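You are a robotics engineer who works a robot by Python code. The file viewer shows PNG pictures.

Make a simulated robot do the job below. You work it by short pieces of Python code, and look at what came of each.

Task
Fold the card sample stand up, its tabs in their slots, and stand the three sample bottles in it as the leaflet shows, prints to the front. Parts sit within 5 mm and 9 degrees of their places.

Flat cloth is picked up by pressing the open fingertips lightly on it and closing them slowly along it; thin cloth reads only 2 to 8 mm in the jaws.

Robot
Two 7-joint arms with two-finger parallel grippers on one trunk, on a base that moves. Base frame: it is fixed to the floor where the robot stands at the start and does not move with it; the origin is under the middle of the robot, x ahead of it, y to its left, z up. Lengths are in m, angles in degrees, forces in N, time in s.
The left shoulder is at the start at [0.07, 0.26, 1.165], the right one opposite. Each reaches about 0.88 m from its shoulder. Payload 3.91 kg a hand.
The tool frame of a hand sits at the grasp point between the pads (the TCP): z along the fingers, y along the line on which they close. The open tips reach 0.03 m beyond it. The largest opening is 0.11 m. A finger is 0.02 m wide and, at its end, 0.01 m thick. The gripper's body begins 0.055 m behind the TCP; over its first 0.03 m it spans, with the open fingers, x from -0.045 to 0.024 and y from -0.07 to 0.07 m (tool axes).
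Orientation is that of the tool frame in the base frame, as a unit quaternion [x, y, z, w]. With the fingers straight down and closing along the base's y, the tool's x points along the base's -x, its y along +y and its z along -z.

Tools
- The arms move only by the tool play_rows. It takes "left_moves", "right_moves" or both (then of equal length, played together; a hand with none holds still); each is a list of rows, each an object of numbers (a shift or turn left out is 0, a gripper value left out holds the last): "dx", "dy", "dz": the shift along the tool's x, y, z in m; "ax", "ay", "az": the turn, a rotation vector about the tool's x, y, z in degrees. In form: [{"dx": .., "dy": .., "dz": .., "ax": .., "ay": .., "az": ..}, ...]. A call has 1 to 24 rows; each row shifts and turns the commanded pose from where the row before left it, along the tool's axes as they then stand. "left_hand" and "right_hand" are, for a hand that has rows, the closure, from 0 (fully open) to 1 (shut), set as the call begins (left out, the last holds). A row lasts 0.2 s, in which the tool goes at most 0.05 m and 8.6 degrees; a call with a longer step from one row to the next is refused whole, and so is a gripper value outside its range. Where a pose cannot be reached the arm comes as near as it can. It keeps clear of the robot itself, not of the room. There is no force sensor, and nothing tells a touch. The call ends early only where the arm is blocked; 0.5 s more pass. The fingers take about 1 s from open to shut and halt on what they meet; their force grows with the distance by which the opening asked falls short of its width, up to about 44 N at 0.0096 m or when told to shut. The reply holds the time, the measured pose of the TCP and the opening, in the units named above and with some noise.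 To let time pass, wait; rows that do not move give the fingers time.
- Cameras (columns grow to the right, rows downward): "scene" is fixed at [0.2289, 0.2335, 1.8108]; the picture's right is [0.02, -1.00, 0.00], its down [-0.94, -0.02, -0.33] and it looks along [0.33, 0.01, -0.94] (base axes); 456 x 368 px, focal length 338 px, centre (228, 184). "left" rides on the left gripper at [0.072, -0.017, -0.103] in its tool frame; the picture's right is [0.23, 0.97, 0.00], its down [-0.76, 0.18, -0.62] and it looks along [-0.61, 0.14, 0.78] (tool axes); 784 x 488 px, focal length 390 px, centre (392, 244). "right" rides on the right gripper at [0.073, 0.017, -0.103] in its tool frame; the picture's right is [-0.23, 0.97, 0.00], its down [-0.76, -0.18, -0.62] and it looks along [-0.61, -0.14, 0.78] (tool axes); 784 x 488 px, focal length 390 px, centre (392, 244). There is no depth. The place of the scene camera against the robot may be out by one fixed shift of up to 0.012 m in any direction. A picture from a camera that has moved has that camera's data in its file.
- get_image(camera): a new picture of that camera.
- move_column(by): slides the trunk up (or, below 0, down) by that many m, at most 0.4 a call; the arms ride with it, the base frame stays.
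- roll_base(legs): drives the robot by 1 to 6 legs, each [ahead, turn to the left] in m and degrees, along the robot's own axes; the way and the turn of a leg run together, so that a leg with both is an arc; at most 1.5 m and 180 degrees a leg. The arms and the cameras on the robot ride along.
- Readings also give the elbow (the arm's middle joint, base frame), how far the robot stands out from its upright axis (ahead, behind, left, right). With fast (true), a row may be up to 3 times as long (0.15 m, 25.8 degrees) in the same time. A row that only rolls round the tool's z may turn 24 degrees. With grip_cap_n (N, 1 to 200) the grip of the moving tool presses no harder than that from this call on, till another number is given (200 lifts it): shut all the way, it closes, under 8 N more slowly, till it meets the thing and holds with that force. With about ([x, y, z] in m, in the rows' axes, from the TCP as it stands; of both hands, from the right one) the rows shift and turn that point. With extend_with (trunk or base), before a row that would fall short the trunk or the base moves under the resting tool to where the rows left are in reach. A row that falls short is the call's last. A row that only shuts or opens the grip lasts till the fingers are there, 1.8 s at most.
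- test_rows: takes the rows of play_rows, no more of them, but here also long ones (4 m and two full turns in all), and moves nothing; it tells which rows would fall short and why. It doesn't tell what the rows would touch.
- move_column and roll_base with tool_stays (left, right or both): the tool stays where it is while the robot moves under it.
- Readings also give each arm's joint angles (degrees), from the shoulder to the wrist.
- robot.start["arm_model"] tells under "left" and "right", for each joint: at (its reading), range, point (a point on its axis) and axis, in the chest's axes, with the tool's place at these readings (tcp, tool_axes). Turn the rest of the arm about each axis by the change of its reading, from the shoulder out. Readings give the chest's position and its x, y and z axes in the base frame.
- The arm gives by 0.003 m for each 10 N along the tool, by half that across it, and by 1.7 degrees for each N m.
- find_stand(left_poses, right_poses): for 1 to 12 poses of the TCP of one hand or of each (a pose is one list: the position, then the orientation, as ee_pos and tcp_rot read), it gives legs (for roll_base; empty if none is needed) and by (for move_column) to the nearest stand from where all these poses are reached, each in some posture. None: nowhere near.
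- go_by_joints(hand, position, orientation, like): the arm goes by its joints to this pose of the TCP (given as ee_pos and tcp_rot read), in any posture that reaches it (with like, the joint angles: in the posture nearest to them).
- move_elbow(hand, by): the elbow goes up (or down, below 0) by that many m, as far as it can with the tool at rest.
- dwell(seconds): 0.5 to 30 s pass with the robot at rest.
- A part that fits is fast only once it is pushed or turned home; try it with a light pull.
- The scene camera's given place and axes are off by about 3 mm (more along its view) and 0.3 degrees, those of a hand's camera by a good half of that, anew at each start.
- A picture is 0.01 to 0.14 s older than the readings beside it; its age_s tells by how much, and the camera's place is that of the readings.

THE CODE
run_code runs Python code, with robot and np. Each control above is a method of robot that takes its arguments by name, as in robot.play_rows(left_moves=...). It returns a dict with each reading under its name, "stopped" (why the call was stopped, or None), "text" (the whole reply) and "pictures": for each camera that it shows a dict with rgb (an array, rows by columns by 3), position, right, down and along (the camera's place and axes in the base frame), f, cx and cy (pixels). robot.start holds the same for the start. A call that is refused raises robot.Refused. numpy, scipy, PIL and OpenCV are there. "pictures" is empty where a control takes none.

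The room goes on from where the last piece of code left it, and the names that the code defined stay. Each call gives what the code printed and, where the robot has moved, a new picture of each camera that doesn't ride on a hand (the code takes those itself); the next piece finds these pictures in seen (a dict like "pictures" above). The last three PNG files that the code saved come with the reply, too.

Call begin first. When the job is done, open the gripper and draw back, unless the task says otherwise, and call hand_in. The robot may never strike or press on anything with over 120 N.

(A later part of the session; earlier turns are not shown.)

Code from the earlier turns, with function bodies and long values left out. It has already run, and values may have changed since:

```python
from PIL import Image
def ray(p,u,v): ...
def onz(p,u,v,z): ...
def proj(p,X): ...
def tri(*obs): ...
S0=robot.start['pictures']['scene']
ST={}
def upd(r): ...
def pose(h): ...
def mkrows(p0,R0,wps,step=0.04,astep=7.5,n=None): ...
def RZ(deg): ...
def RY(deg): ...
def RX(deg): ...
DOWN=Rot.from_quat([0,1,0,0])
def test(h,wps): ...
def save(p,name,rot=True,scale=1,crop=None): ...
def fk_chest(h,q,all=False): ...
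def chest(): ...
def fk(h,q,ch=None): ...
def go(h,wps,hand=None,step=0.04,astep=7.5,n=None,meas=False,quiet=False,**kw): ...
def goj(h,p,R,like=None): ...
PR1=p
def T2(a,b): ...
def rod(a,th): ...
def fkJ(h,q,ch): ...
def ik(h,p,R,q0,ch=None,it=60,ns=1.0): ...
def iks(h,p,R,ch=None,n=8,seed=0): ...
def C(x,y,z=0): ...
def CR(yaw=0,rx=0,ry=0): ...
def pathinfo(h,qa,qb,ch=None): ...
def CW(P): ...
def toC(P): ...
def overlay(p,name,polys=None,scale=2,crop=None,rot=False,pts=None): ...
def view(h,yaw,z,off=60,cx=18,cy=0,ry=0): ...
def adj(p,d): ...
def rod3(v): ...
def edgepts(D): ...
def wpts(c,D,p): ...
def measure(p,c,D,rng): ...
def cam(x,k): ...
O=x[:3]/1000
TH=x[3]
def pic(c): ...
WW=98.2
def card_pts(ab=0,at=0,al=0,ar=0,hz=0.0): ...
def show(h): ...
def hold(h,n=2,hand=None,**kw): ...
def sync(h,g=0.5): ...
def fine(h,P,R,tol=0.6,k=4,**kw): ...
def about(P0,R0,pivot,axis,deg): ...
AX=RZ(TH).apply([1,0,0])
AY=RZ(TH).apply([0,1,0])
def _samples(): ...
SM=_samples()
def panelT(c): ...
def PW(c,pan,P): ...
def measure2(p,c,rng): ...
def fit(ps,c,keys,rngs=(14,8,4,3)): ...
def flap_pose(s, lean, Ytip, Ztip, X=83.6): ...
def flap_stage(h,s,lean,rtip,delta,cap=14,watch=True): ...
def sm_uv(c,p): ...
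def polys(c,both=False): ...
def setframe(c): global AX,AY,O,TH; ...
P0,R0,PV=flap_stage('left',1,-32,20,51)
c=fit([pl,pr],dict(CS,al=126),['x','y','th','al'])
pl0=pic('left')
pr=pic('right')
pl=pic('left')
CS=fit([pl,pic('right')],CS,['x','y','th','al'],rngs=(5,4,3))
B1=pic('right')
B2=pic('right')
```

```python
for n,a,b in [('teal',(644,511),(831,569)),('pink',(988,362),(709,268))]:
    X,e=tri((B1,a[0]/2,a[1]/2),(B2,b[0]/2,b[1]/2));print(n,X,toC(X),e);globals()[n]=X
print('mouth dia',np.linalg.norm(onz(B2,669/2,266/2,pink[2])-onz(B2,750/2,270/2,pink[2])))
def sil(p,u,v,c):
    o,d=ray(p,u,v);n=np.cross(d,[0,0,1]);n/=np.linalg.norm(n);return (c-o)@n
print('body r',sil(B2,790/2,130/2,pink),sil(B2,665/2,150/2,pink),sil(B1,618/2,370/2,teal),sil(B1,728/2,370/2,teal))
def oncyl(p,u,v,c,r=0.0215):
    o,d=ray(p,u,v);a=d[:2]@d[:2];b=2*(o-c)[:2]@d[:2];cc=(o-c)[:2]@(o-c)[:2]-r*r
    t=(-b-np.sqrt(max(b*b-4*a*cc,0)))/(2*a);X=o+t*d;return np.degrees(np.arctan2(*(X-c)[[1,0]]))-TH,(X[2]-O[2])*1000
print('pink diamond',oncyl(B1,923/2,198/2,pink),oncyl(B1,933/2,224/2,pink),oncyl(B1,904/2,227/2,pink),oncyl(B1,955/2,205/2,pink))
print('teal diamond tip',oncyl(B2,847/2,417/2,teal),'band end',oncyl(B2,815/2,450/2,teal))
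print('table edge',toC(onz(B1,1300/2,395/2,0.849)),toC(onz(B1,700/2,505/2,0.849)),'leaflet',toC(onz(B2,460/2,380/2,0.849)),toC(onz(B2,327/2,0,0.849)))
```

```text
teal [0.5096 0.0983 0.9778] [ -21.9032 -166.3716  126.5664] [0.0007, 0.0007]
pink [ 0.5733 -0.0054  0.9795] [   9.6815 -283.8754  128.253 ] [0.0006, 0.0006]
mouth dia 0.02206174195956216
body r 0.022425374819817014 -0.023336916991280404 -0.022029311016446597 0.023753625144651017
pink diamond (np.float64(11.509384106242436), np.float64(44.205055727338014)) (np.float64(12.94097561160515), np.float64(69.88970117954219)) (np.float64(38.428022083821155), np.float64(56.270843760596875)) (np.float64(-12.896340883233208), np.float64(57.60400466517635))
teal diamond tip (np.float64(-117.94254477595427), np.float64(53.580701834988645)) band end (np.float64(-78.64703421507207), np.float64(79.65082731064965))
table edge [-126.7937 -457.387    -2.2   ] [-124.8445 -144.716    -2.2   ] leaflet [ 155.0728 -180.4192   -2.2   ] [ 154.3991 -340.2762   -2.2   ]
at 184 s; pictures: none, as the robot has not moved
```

```python
def Pz(P,z): return np.array([P[0],P[1],O[2]+z/1000])
def pick(h,P,yaw,zg=100,cap=15,op=0.3):
    go(h,(Pz(P,200),CR(yaw)),hand=op);sync(h,0.5)
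    go(h,(Pz(P,zg+15),CR(yaw)),step=0.025);sync(h,0.4)
    fine(h,Pz(P,zg),CR(yaw),tol=0.9)
    hold(h,8,hand=0.8,grip_cap_n=cap);show(h)
pick('right',pink,100)
p=pic('right');save(p,'a',rot=False)
w=ST['right_gripper_width']
if 0.038<w<0.05:
    PK=C(0,-490,0)
    go('right',[(Pz(pink,130),CR(100))],step=0.015)
    go('right',[(Pz(PK,130),CR(150)),(Pz(PK,130),CR(268))],step=0.025);sync('right',0.5)
    p=pic('right');save(p,'b',rot=False)
```

```text
right at [ 0.5733 -0.0062  1.0508] err mm [ 0.  -0.8 -0.4] ang [-0.  -0.3  0. ] w 0.0767 t 185.2 q [114.4, 36.7, -121.6, 119.1, -66.5, 8.9, 79.6]
right at [ 0.5728 -0.0046  0.9663] err mm [-0.5  0.8  0.1] ang [-0.  -0.3  0. ] w 0.0767 t 186.5 q [103.2, 35.0, -124.7, 114.6, -61.1, -1.0, 76.8]
right card mm [  11.1 -284.1   99.2] tip [  11.2 -284.2   69.2] w 0.0767
right card mm [  11.2 -284.6   98.7] tip [  11.3 -284.7   68.7] w 0.0441
right at [ 0.5744 -0.0049  0.9808] err mm [ 1.1  0.5 -0.4] ang [ 0.1 -0.1 -0.1] w 0.0441 t 194.8 q [105.3, 35.5, -124.5, 115.3, -61.8, 0.7, 77.1]
right at [ 0.6242 -0.2065  0.9806] err mm [ 1.5 -0.7 -0.6] ang [ 0.  -0.2 -0.3] w 0.0441 t 200.5 q [110.9, 66.0, -128.5, 112.8, -69.0, 0.3, -123.1]
at 200 s; pictures: scene, a.png, b.png
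```

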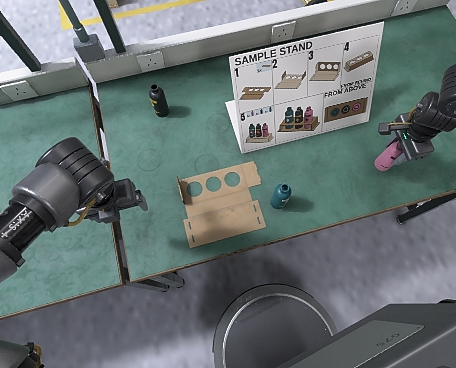

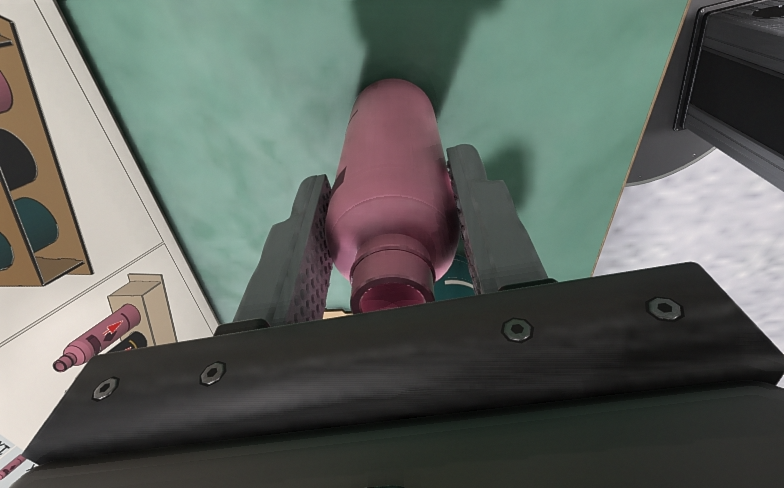

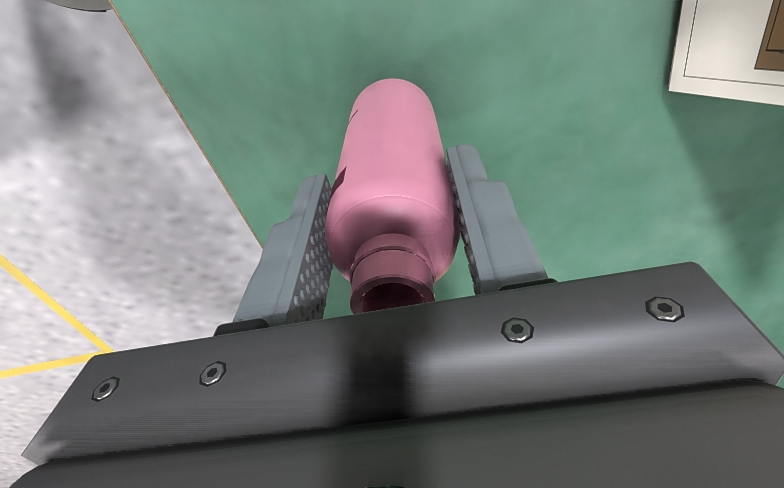

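```python
def place(h,P,yaw,zg,op=0.3):
    go(h,(Pz(P,zg+6),CR(yaw)),step=0.012,quiet=True);sync(h,0.5)
    go(h,(Pz(P,zg-1.0),CR(yaw)),step=0.003,quiet=True);hold(h);show(h)
    hold(h,6,hand=op);show(h)
    go(h,(Pz(P,200),CR(yaw)),step=0.02)
place('right',PK,268,98.7)
go('right',[(Pz(C(-10,-300,0),210),CR(200))])
pick('right',teal,200)
p=pic('right');save(p,'a',rot=False)
w=ST['right_gripper_width']
if 0.038<w<0.05:
    zt=toC(pose('right')[0])[2]
    TL=C(-30,-400,0)
    go('right',[(Pz(teal,130),CR(200))],step=0.015)
    go('right',[(Pz(C(-30,-340,0),130),CR(110))],step=0.025);sync('right',0.5)
    p=pic('right');save(p,'b',rot=False)
```

```text
right card mm [   0.4 -489.    99.3] tip [   0.5 -489.    69.3] w 0.0441
right card mm [   0.4 -491.3   96.4] tip [   0.4 -491.3   66.4] w 0.077
right at [ 0.6219 -0.2064  1.0521] err mm [-0.8 -0.6  0.9] ang [ 0.1 -0.1  0.3] w 0.077 t 206.5 q [120.9, 67.2, -124.7, 115.9, -79.7, 7.8, -121.7]
right at [ 0.5567 -0.0256  1.06  ] err mm [-2.3  0.9 -1.2] ang [-0.1  0.1  0. ] w 0.077 t 209.0 q [114.6, 40.3, -118.0, 124.2, -70.3, 9.1, -18.4]
right at [0.5094 0.1017 1.0508] err mm [-0.2  3.4 -0.4] ang [-0.   0.1  0.1] w 0.077 t 211.0 q [109.6, 20.0, -112.5, 116.4, -68.1, 9.9, -4.7]
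right at [0.5075 0.0972 0.9664] err mm [-2.1 -1.1  0.2] ang [-0.1  0.1  0.1] w 0.077 t 212.6 q [100.7, 18.8, -117.5, 113.7, -64.1, 0.1, -6.9]
right card mm [ -21.8 -167.1   99.9] tip [ -21.8 -167.2   69.9] w 0.077
right card mm [ -21.7 -167.   100.3] tip [ -21.7 -166.9   70.3] w 0.0221
at 220 s; pictures: scene, a.png
```

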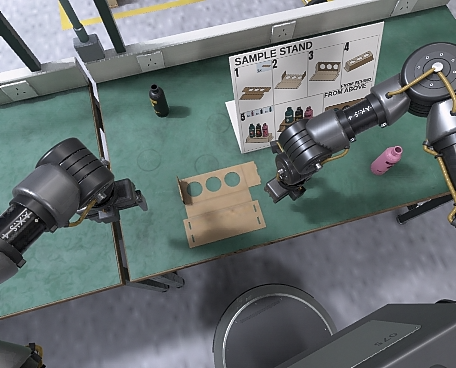

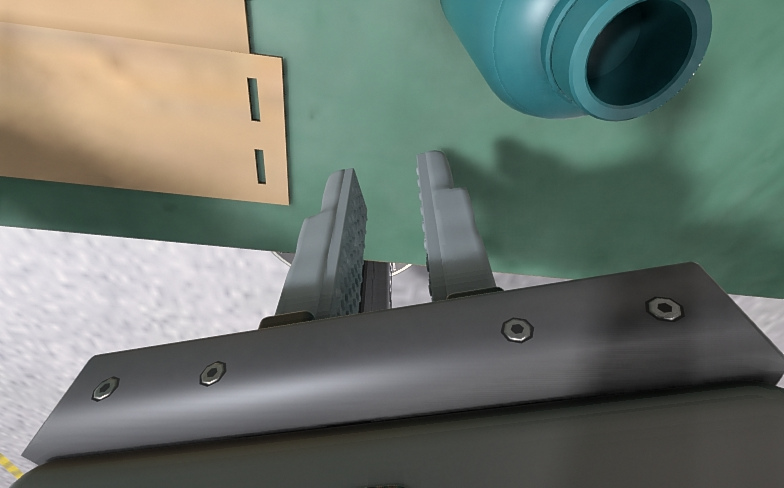

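```python
p=pic('right');print(toC(p['position']),[toC(onz(p,640,52,z)) for z in (0.978,0.97,0.96)])
print(np.linalg.norm(onz(p,570,70,.978)-onz(p,712,35,.978)))
go('left',[(C(-40,90,170),RZ(TH+270)*RY(-30)*DOWN)]);upd(robot.dwell(seconds=.5))
pl=pic('left');save(pl,'b',scale=2)
p2=pic('right');save(p2,'a',rot=False)
```

```text
[  53.2521 -156.9415  203.9924] [array([  42.4449, -203.5487,  126.8   ]), array([  41.3249, -208.379 ,  118.8   ]), array([  39.9249, -214.4168,  108.8   ])]
0.024207224067302482
left at [0.4187 0.3374 1.0197] err mm [-0.6 -1.5 -1.5] ang [-0.2  0.2  0.1] w 0.0934 t 222.9 q [92.2, 34.0, -100.4, 107.5, -53.7, 12.7, 65.4]
at 223 s; pictures: scene, b.png, a.png
```

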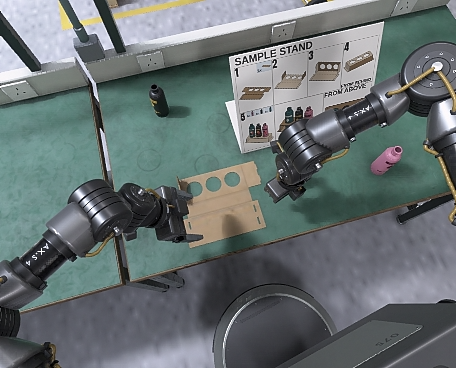

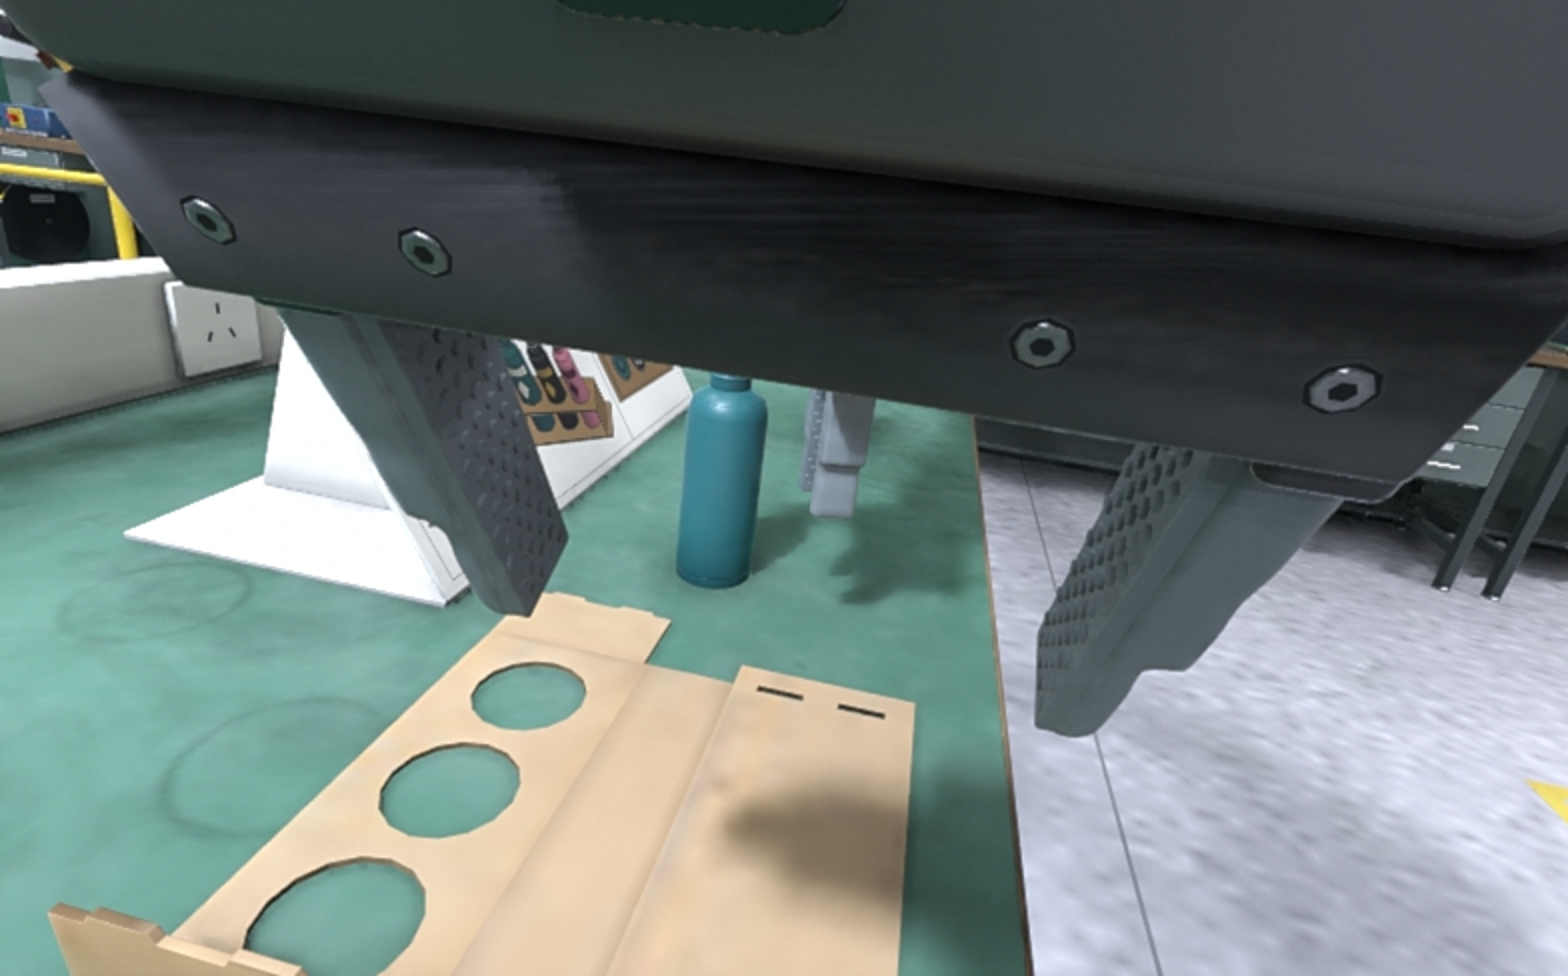

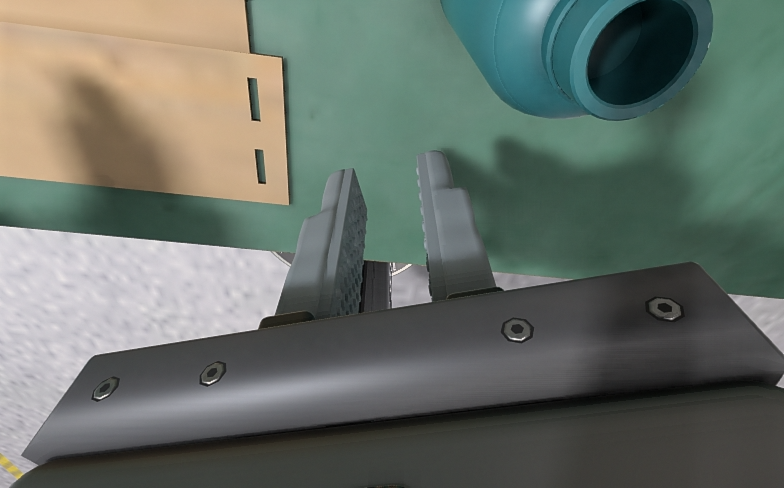

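```python
go('right',(C(-22,-167,215),CR(200)),step=0.02)
go('left',[(C(-20,200,220),CR(230))])
go('right',(C(70,-200,225),CR(180)),hand=0.0);sync('right',0.5);upd(robot.dwell(seconds=.5))
B1=pic('right');save(B1,'a',rot=False,scale=2)
go('right',(C(30,-250,215),CR(90)));sync('right',0.5);upd(robot.dwell(seconds=.5))
B2=pic('right');save(B2,'b',rot=False,scale=2)
```

```text
right at [0.5105 0.0942 1.068 ] err mm [ 0.8 -3.4  1.8] ang [0.2 0.1 0.1] w 0.0221 t 225.1 q [111.6, 21.2, -111.7, 117.6, -68.6, 11.6, -4.6]
left at [0.4073 0.449  1.0701] err mm [ 0.2 -1.  -1.1] ang [-0.3  0.3  0. ] w 0.0934 t 227.6 q [111.0, 26.9, -114.4, 102.3, -71.8, 15.5, 23.1]
right at [0.6075 0.0913 1.076 ] err mm [ 0.3 -0.9 -0.2] ang [-0.  -0.  -0.1] w 0.1101 t 228.7 q [111.3, 23.9, -115.1, 98.9, -71.0, 16.7, -5.7]
right at [0.5832 0.0318 1.0669] err mm [ 0.1 -1.1  0.7] ang [ 0.3  0.2 -0.3] w 0.1101 t 232.0 q [112.3, 32.7, -115.6, 112.6, -70.6, 12.4, 88.8]
at 233 s; pictures: scene, a.png, b.png
```

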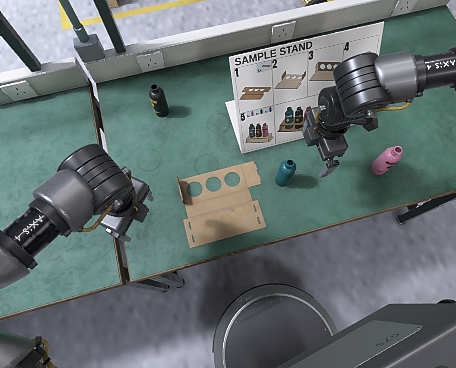

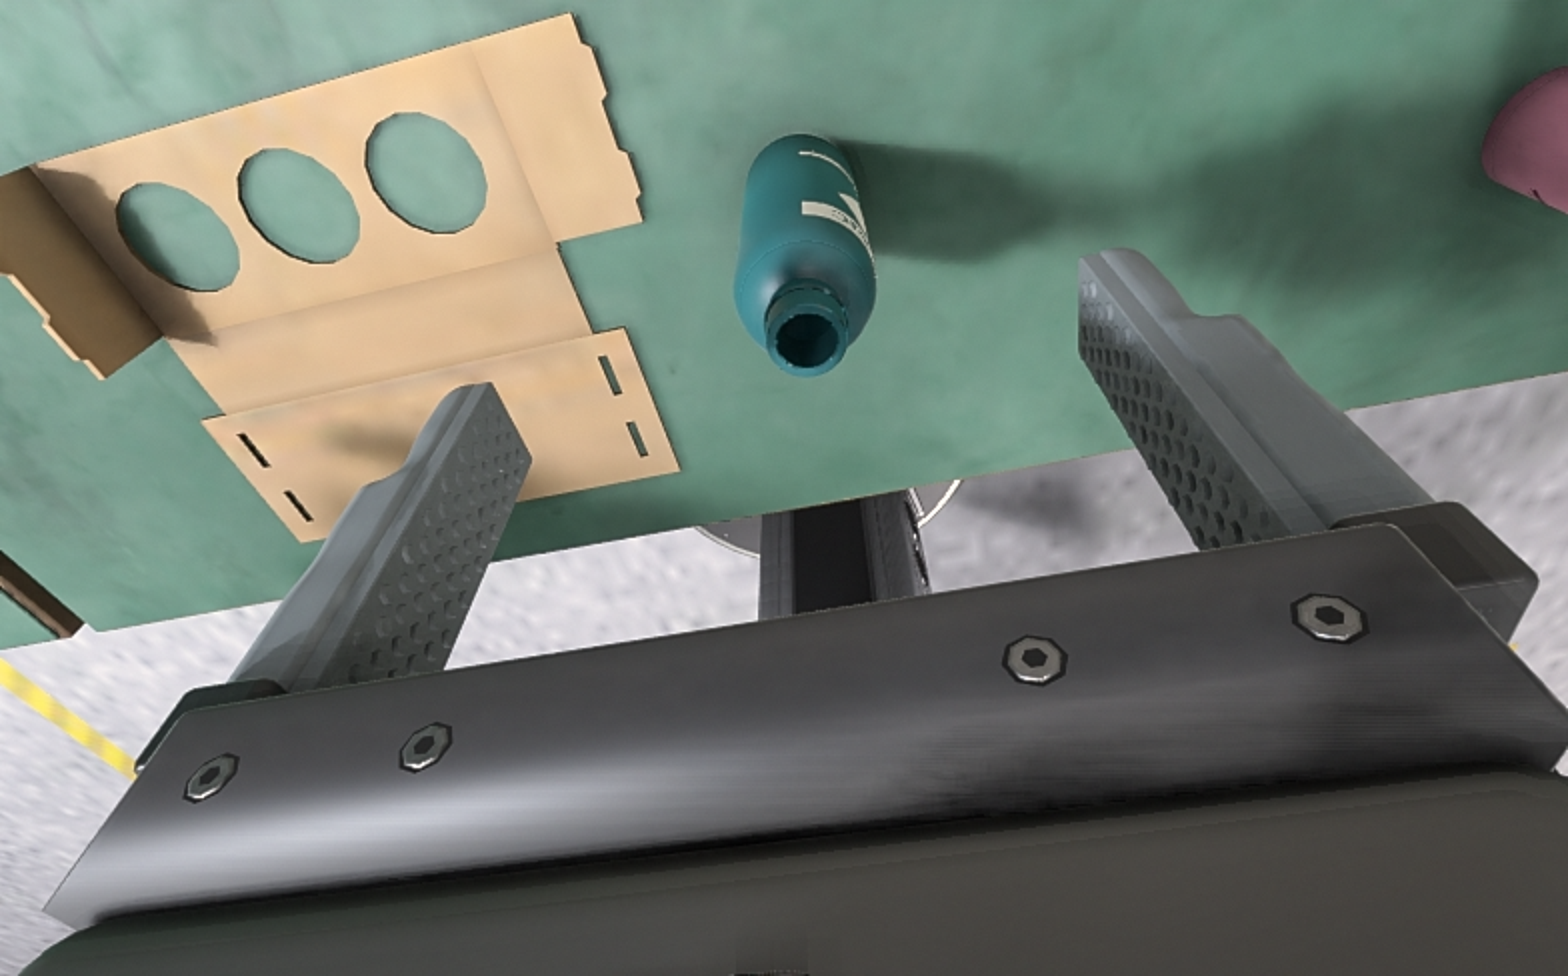

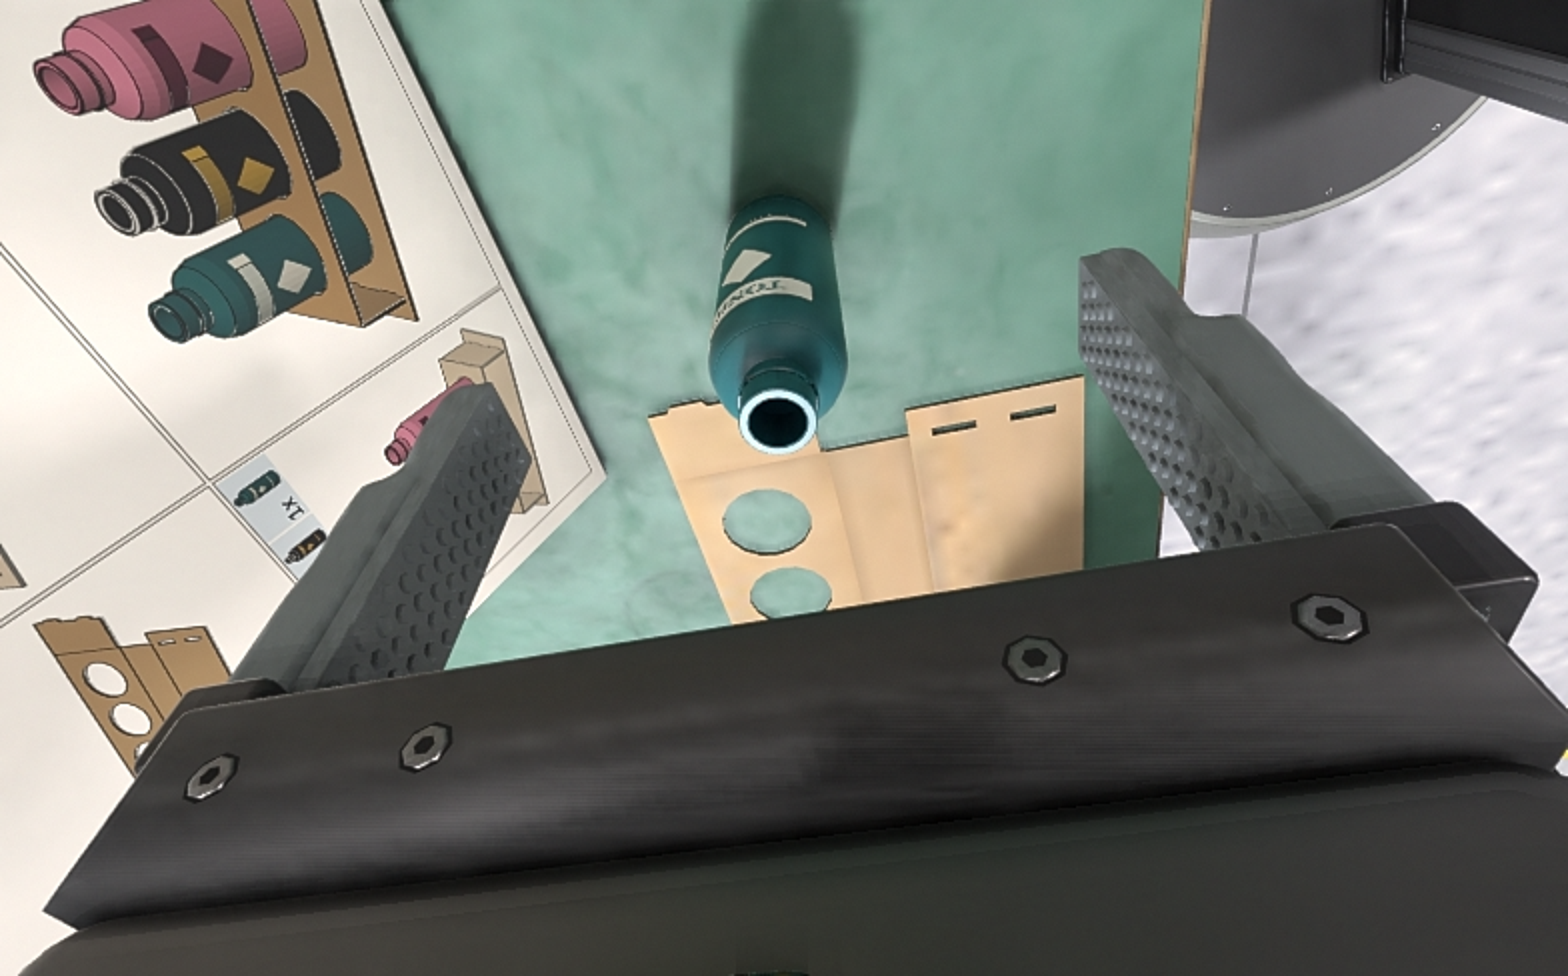

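```python
teal,e=tri((B1,806/2,340/2),(B2,778/2,420/2));print(toC(teal),e)
print('diamond',oncyl(B2,744/2,250/2,teal,.0225),oncyl(B2,740/2,282/2,teal,.0225),'band ends',oncyl(B2,811/2,292/2,teal,.0225),oncyl(B1,803/2,208/2,teal,.0225))
def approach(h,P,yaw,zg=100,op=0.2):
    go(h,(Pz(P,200),CR(yaw)),hand=op);sync(h,0.5)
    p1=pic(h)
    go(h,(Pz(P,zg+15),CR(yaw)),step=0.02);sync(h,0.4)
    fine(h,Pz(P,zg),CR(yaw),tol=0.9)
    p2=pic(h);Image.fromarray(np.hstack([p1['rgb'],p2['rgb']])).save('a.png');return p2
p=approach('right',teal,205)
```

```text
[  42.0928 -202.2848  127.336 ] [0.0014, 0.0014]
diamond (np.float64(-65.92517916318717), np.float64(39.74511939157532)) (np.float64(-64.63963131747182), np.float64(67.36039049802656)) band ends (np.float64(-128.66668623950304), np.float64(81.32478006347266)) (np.float64(-9.962093677278204), np.float64(86.49766912779245))
right at [0.5818 0.0823 1.0507] err mm [ 0.7  0.3 -0.5] ang [ 0.  -0.1  0.2] w 0.0879 t 236.2 q [114.2, 22.6, -124.2, 106.7, -60.5, 14.6, -23.2]
right at [0.5803 0.0794 0.9645] err mm [-0.8 -2.6 -1.7] ang [-0.   0.1  0.2] w 0.0879 t 237.8 q [103.9, 21.7, -126.6, 103.2, -56.7, 5.9, -25.4]
right card mm [  42.9 -202.   101. ] tip [  42.8 -202.    71. ] w 0.0879
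at 241 s; pictures: scene, a.png
```

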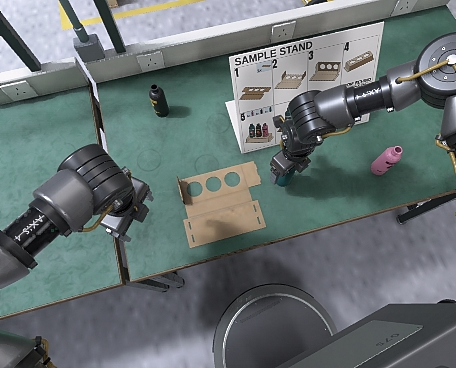

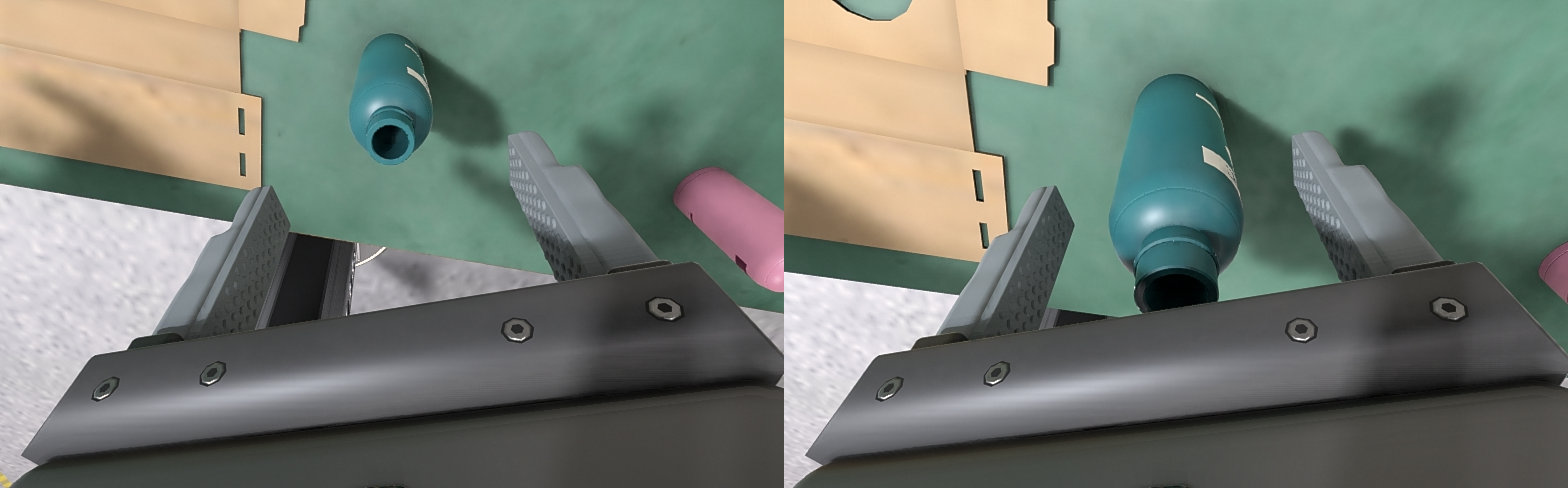

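```python
def grab(h,cap=15):
    hold(h,4,hand=0.5,grip_cap_n=cap);hold(h,6,hand=0.72,grip_cap_n=cap);show(h)
    w=ST[h+'_gripper_width'];assert 0.04<w<0.048,w
    return toC(pose(h)[0])[2]
zt=grab('right')
TL=C(-20,-400,0)
go('right',[(Pz(teal,125),CR(205))],step=0.012)
go('right',[(Pz(C(0,-330,0),125),CR(91)),(Pz(TL,125),CR(91))],step=0.02);sync('right',0.5)
p=pic('right');save(p,'a',rot=False)
place('right',TL,91,zt)
p=pic('right');save(p,'b',rot=False)
```

```text
right card mm [  41.4 -199.7  101.2] tip [  41.5 -199.8   71.2] w 0.0439
right at [0.5805 0.083  0.9785] err mm [-0.6  1.   2.3] ang [ 0.1 -0.3  0.2] w 0.0439 t 247.3 q [105.5, 21.3, -126.4, 103.8, -57.2, 6.8, -24.5]
right at [ 0.5757 -0.1223  0.9768] err mm [-2.2  2.9  0.6] ang [-0.1 -0.1  0.1] w 0.0439 t 251.8 q [106.0, 55.1, -124.2, 122.6, -67.4, -3.4, 73.7]
right card mm [ -19.5 -399.8  102.3] tip [ -19.5 -399.8   72.3] w 0.0439
right card mm [ -19. -400.  100.] tip [ -19. -400.   70.] w 0.0771
right at [ 0.5777 -0.1224  1.0539] err mm [-0.2  2.8  2.7] ang [ 0.  -0.2 -0.3] w 0.0771 t 257.2 q [117.1, 56.4, -121.0, 126.1, -75.0, 7.0, 76.7]
at 257 s; pictures: scene, a.png, b.png
```

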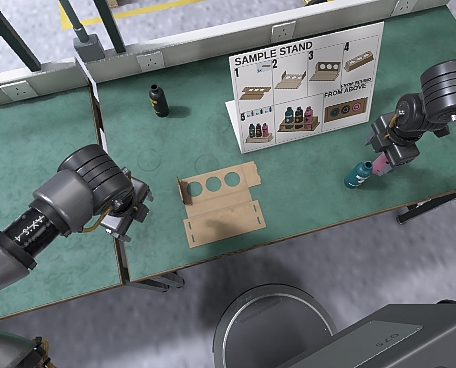

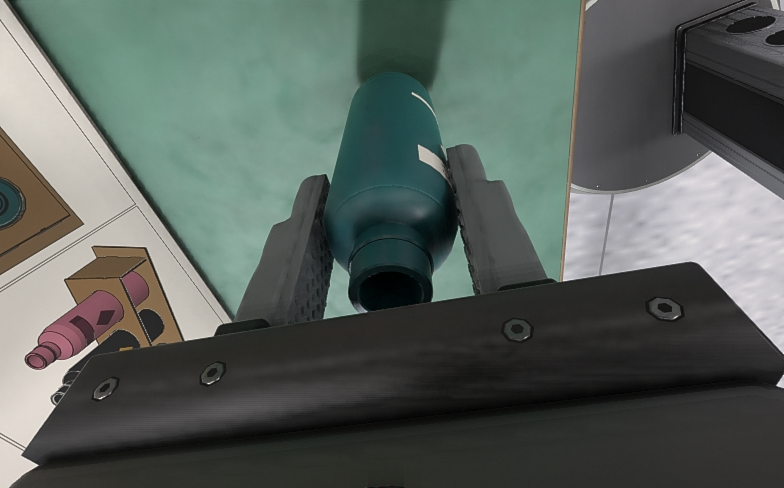

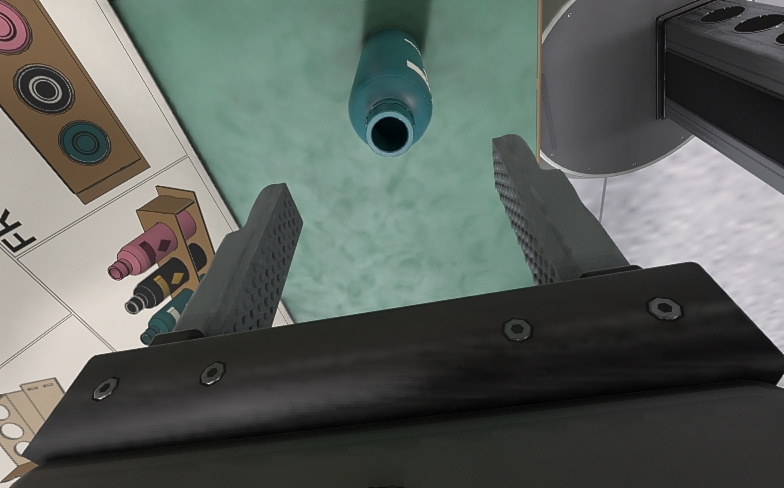

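```python
X,e=tri((S0,1152/3,66/3),(PR1,(1568-1010)/2,(976-425)/2));print('leaflet top right',toC(X),e,'bottom',toC(onz(S0,1107/3,364/3,.849)),toC(onz(S0,727/3,459/3,.849)))
go('left',[(C(20,140,200),RZ(TH+280)*RY(-22)*DOWN)])
go('right',[(C(40,-200,200),CR(90)),(C(83.6,-127,110),CR(90))],hand=0.17);sync('right',0.5);hold('right')
pl=pic('left');pr=pic('right');CS=fit([pl,pr],CS,['x','y','th','al'],rngs=(6,4,3));setframe(CS)
fine('right',C(83.6,-127,38),CR(90))
go('right',(C(83.6,-127,26.5),CR(90)),step=0.004);hold('right');show('right')
pr=pic('right');overlay(pr,'a',polys(CS),crop=(150,50,700,350))
pl=pic('left');overlay(pl,'b',polys(CS),rot=True)
```

```text
leaflet top right [ 308.791  -530.5079  264.8564] [0.0007, 0.0007] bottom [ 159.8255 -539.1809   -2.2   ] [ 158.9531 -114.3156   -2.2   ]
left at [0.464  0.4037 1.0511] err mm [ 1.5 -0.2 -0.1] ang [-0.5  0.5  0. ] w 0.0934 t 259.3 q [98.3, 30.9, -101.5, 95.0, -62.0, 16.4, 67.2]
right at [0.5975 0.1671 0.9611] err mm [-2.   1.1 -0.1] ang [ 0.  -0.2 -0.3] w 0.0909 t 262.0 q [96.9, 11.3, -117.1, 82.9, -65.3, 9.6, 83.2]
fit {'x': 482.9, 'y': 265.2, 'th': 16.5, 'al': 90.9} rms 0.66 n per panel [48  9 93 12 50]
right card mm [  82.5 -126.9   37.8] tip [  82.6 -127.     7.8] w 0.0909
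right at [0.5995 0.1655 0.8799] err mm [ 0.4 -1.6  2.2] ang [-0.  -0.  -0.4] w 0.0906 t 267.2 q [88.0, 9.0, -120.8, 74.7, -59.4, 5.9, 78.9]
right card mm [  83.6 -128.6   28.7] tip [  83.6 -128.6   -1.3] w 0.0906
at 268 s; pictures: scene, a.png, b.png
```

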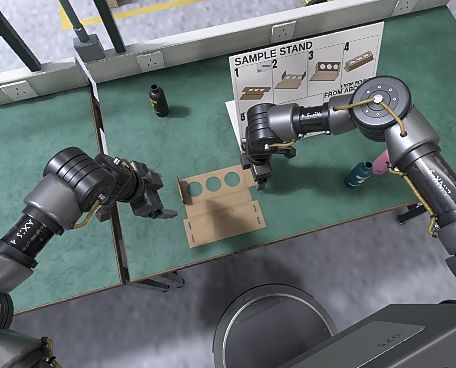

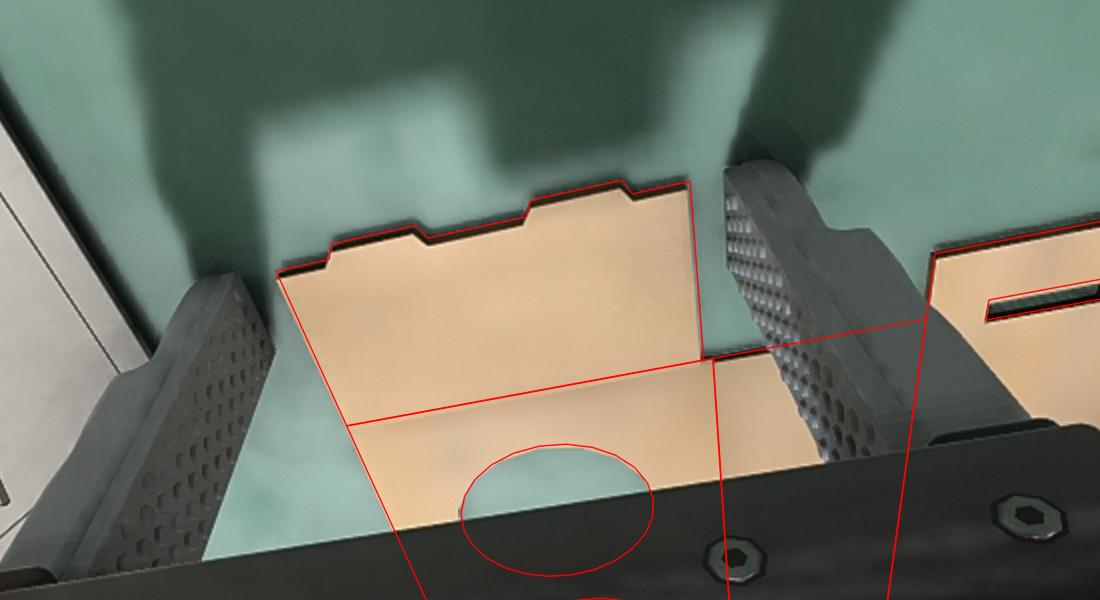

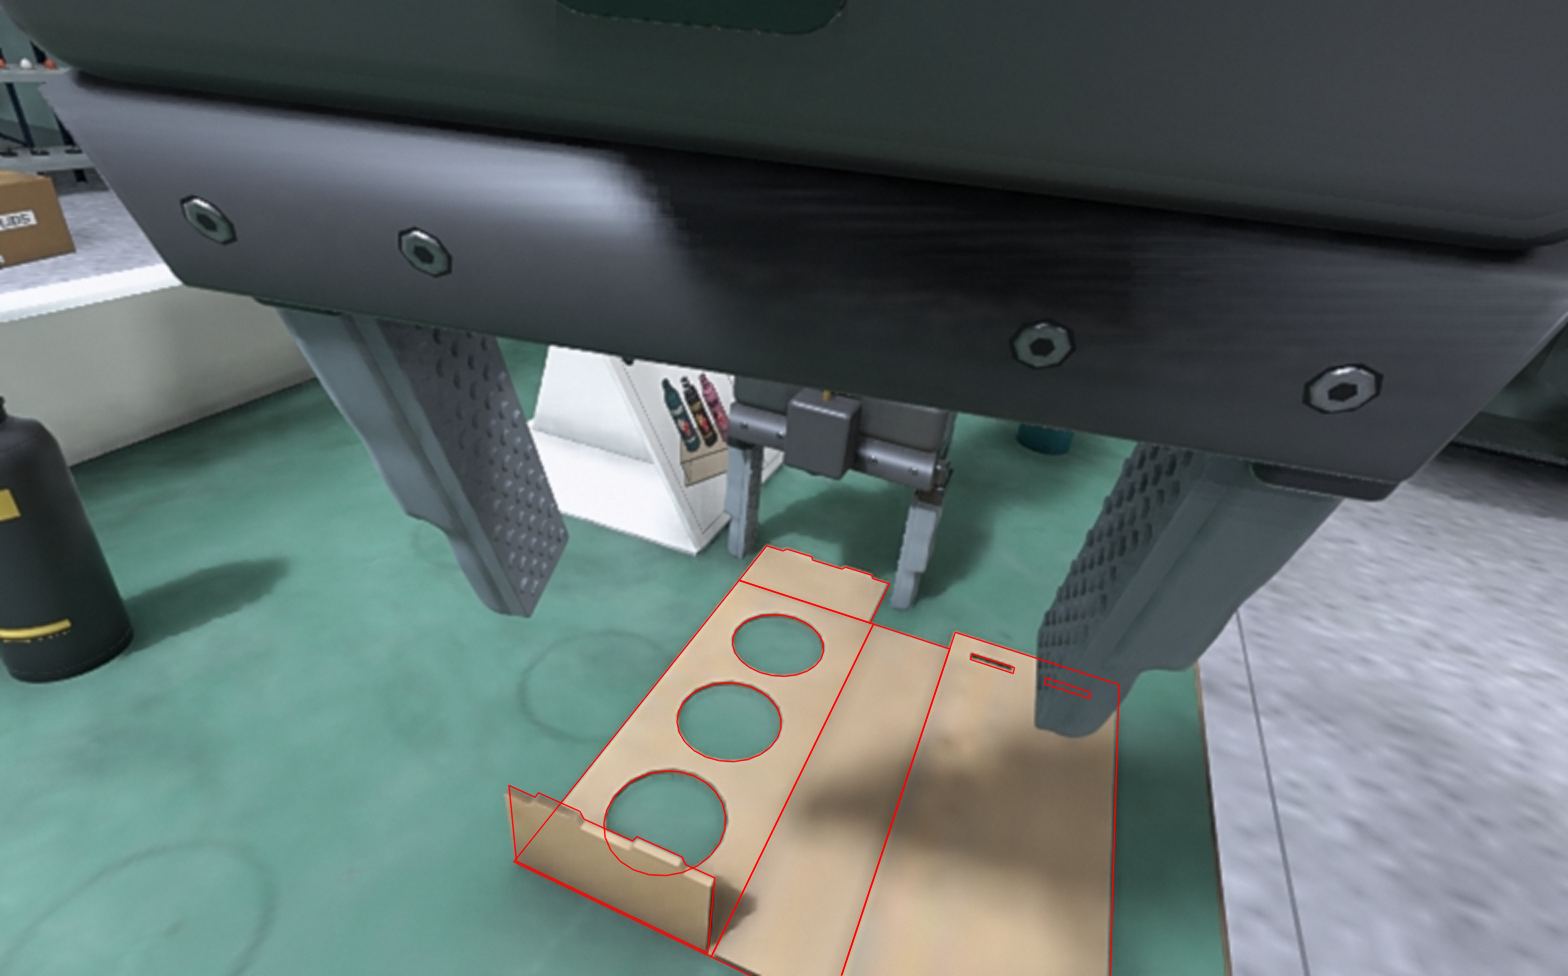

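```python
go('left',[(C(10,185,200),RZ(TH+280)*RY(-25)*DOWN)])
hold('right',6,hand=0.45,grip_cap_n=12);show('right')
P0=C(83.6,-127.5,27.8);R0=CR(90);PV=C(83.6,-WW,-0.8)
print(test('right',[about(P0,R0,PV,-AX,a) for a in (10,20,25,30,35,40,45)]))
w=ST['right_gripper_width'];assert 0.074<w<0.08
go('right',[about(P0,R0,PV,-AX,a) for a in np.arange(2.5,26,2.5)]);hold('right');show('right')
pl=pic('left');pr=pic('right');c=fit([pl,pr],dict(CS,ar=25),['x','y','th','ar'])
overlay(pr,'a',polys(c),crop=(150,50,700,350))
```

```text
left at [0.4428 0.4447 1.0501] err mm [ 2.8 -0.7 -1.1] ang [ 0.  -0.  -0.1] w 0.0934 t 269.2 q [97.9, 37.9, -103.2, 95.9, -59.2, 18.3, 61.3]
right card mm [  83.7 -127.5   29. ] tip [  83.7 -127.5   -1. ] w 0.0768
right hand would fall short: row 5, 6, 7 (row 5: joint 2, 3, 5 at its end (1 is at the shoulder); short by 0.004 m and 5.0 degrees; no clear posture reaches the last pose from here; it does with the base 0.2 m ahead and 0.0 to the left and the trunk moved by -0.15; it does with the tool turned by [14.0, 4.0, 0.0] degrees about the base axes; with extend_with the robot looks for a place from which the rows are in reach)
right at [0.5955 0.1798 0.8888] err mm [ 0.5 -1.   0.1] ang [ 0.3  0.3 -0.1] w 0.0767 t 274.2 q [85.1, -15.3, -135.2, 45.1, -78.9, 19.9, 71.8]
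right card mm [  83.8 -113.8   37.6] tip [  83.7 -126.4   10.4] w 0.0767
fit {'x': 483.5, 'y': 265.9, 'th': 16.7, 'ar': 18.6} rms 0.46 n per panel [33 12 72 11 32]
at 275 s; pictures: scene, a.png
```

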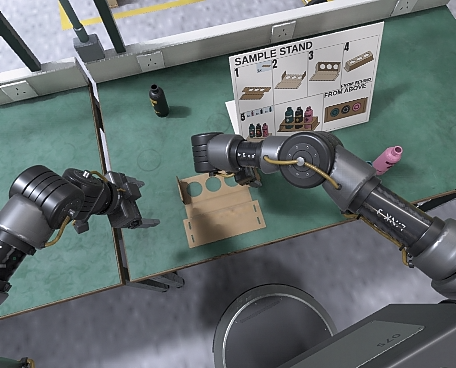

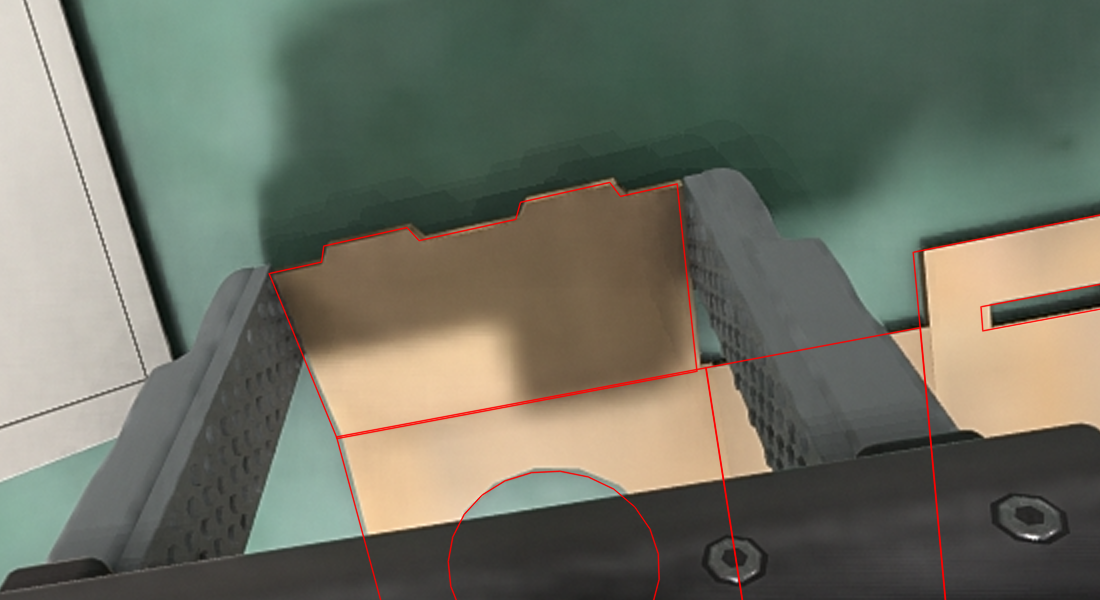

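```python
for a in (33,32,31,30):
    t=test('right',[about(P0,R0,PV,-AX,b) for b in (27.5,a)])
    if 'every row' in t: break
print(a)
go('right',[about(P0,R0,PV,-AX,b) for b in np.linspace(27,a,3)]);hold('right');show('right')
pl=pic('left');pr=pic('right');c=fit([pl,pr],dict(CS,ar=30),['x','y','z','th','ar','rx'])
overlay(pr,'a',polys(c),crop=(150,50,700,350))
hold('right',5,hand=0.15)
go('right',[flap_pose(-1,25,125,25),flap_pose(-1,0,127,25)]);sync('right',0.5);hold('right')
pl=pic('left');pr=pic('right');CS=fit([pl,pr],dict(CS,ar=7),['x','y','th','ar']);setframe(CS)
overlay(pr,'b',polys(CS),crop=(150,0,700,350))
```

```text
33
right at [0.5948 0.1831 0.8895] err mm [ 1.4 -3.  -0.8] ang [ 2.7  1.1 -0.4] w 0.0767 t 275.7 q [80.3, -23.7, -147.4, 29.6, -83.2, 29.5, 64.2]
right card mm [  84.1 -110.2   38.5] tip [  84.  -125.3   12.6] w 0.0767
fit {'x': 483.4, 'y': 266.3, 'z': 851.5, 'th': 16.6, 'ar': 24.2, 'rx': -0.1} rms 0.43 n per panel [33  9 70 15 27]
right at [0.6    0.1608 0.9047] err mm [ 0.9 -6.3 -1.5] ang [2.8 0.6 0. ] w 0.0937 t 279.4 q [89.2, 13.5, -114.8, 79.9, -62.5, 3.9, 78.3]
fit {'x': 482.3, 'y': 266.0, 'th': 16.4, 'ar': 7.4} rms 0.57 n per panel [43  7 69 13 47]
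at 280 s; pictures: scene, a.png, b.png
```

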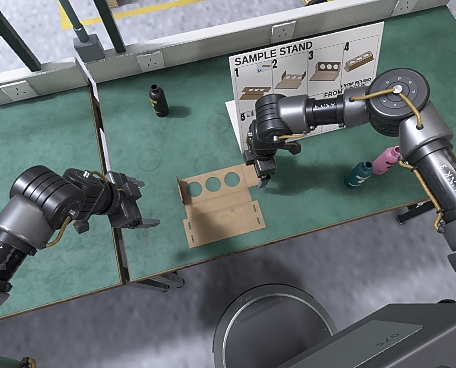

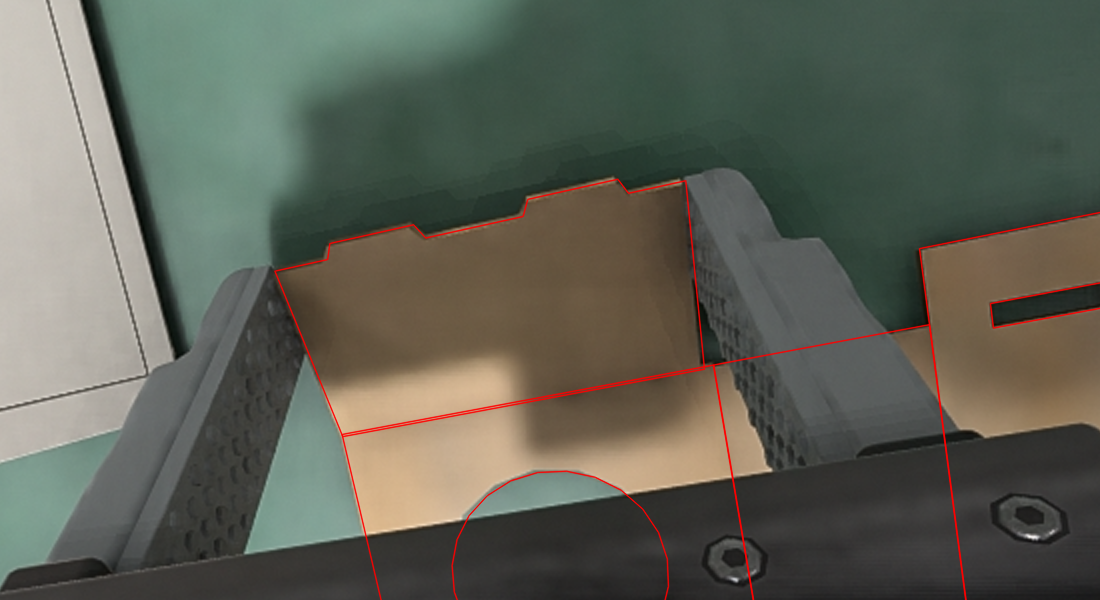

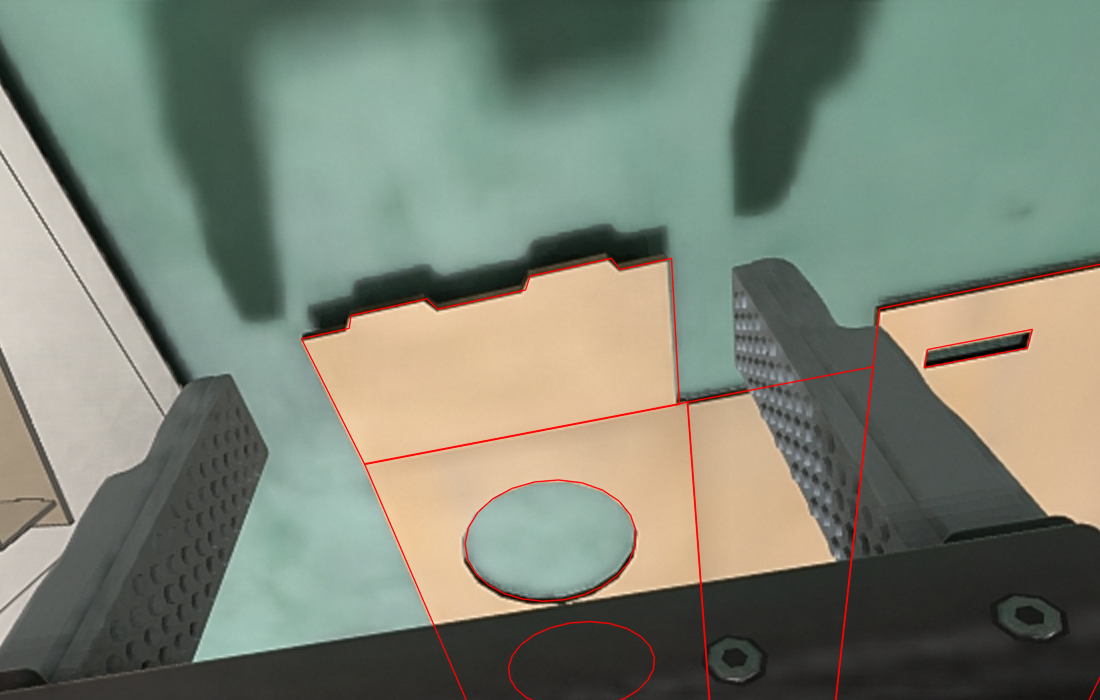

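```python
sync('right',1.0)
al=np.radians(38)
Yt=131-10*np.cos(al);Zt=-1.2+10*np.sin(al)
wp=[flap_pose(-1,-38,Yt+4,Zt+14)]
print(test('right',wp))
go('right',wp);sync('right',0.5)
P0,R0=flap_pose(-1,-38,Yt,Zt)
fine('right',P0+[0,0,0.003],R0)
go('right',(P0+[0,0,-0.001],R0));hold('right');show('right')
pr=pic('right');overlay(pr,'a',polys(CS),crop=(150,50,700,350))
pl=pic('left');overlay(pl,'b',polys(CS),rot=True)
```

```text
every row is in reach
right at [0.6038 0.1524 0.8943] err mm [0.1 2.4 0.5] ang [-0.2  0.   0.1] w 0.0937 t 281.4 q [76.3, 35.6, -104.4, 88.2, -33.7, 7.8, 62.0]
right card mm [  82.3 -140.6   31.5] tip [  82.3 -122.1    7.9] w 0.0937
right at [0.6032 0.1539 0.8799] err mm [0.6 0.1 1.1] ang [-0.1 -0.  -0.1] w 0.0937 t 285.3 q [75.8, 34.8, -106.3, 86.8, -31.5, 8.1, 61.6]
right card mm [  84.2 -141.7   28.7] tip [  84.2 -123.2    5.1] w 0.0937
at 286 s; pictures: scene, a.png, b.png
```

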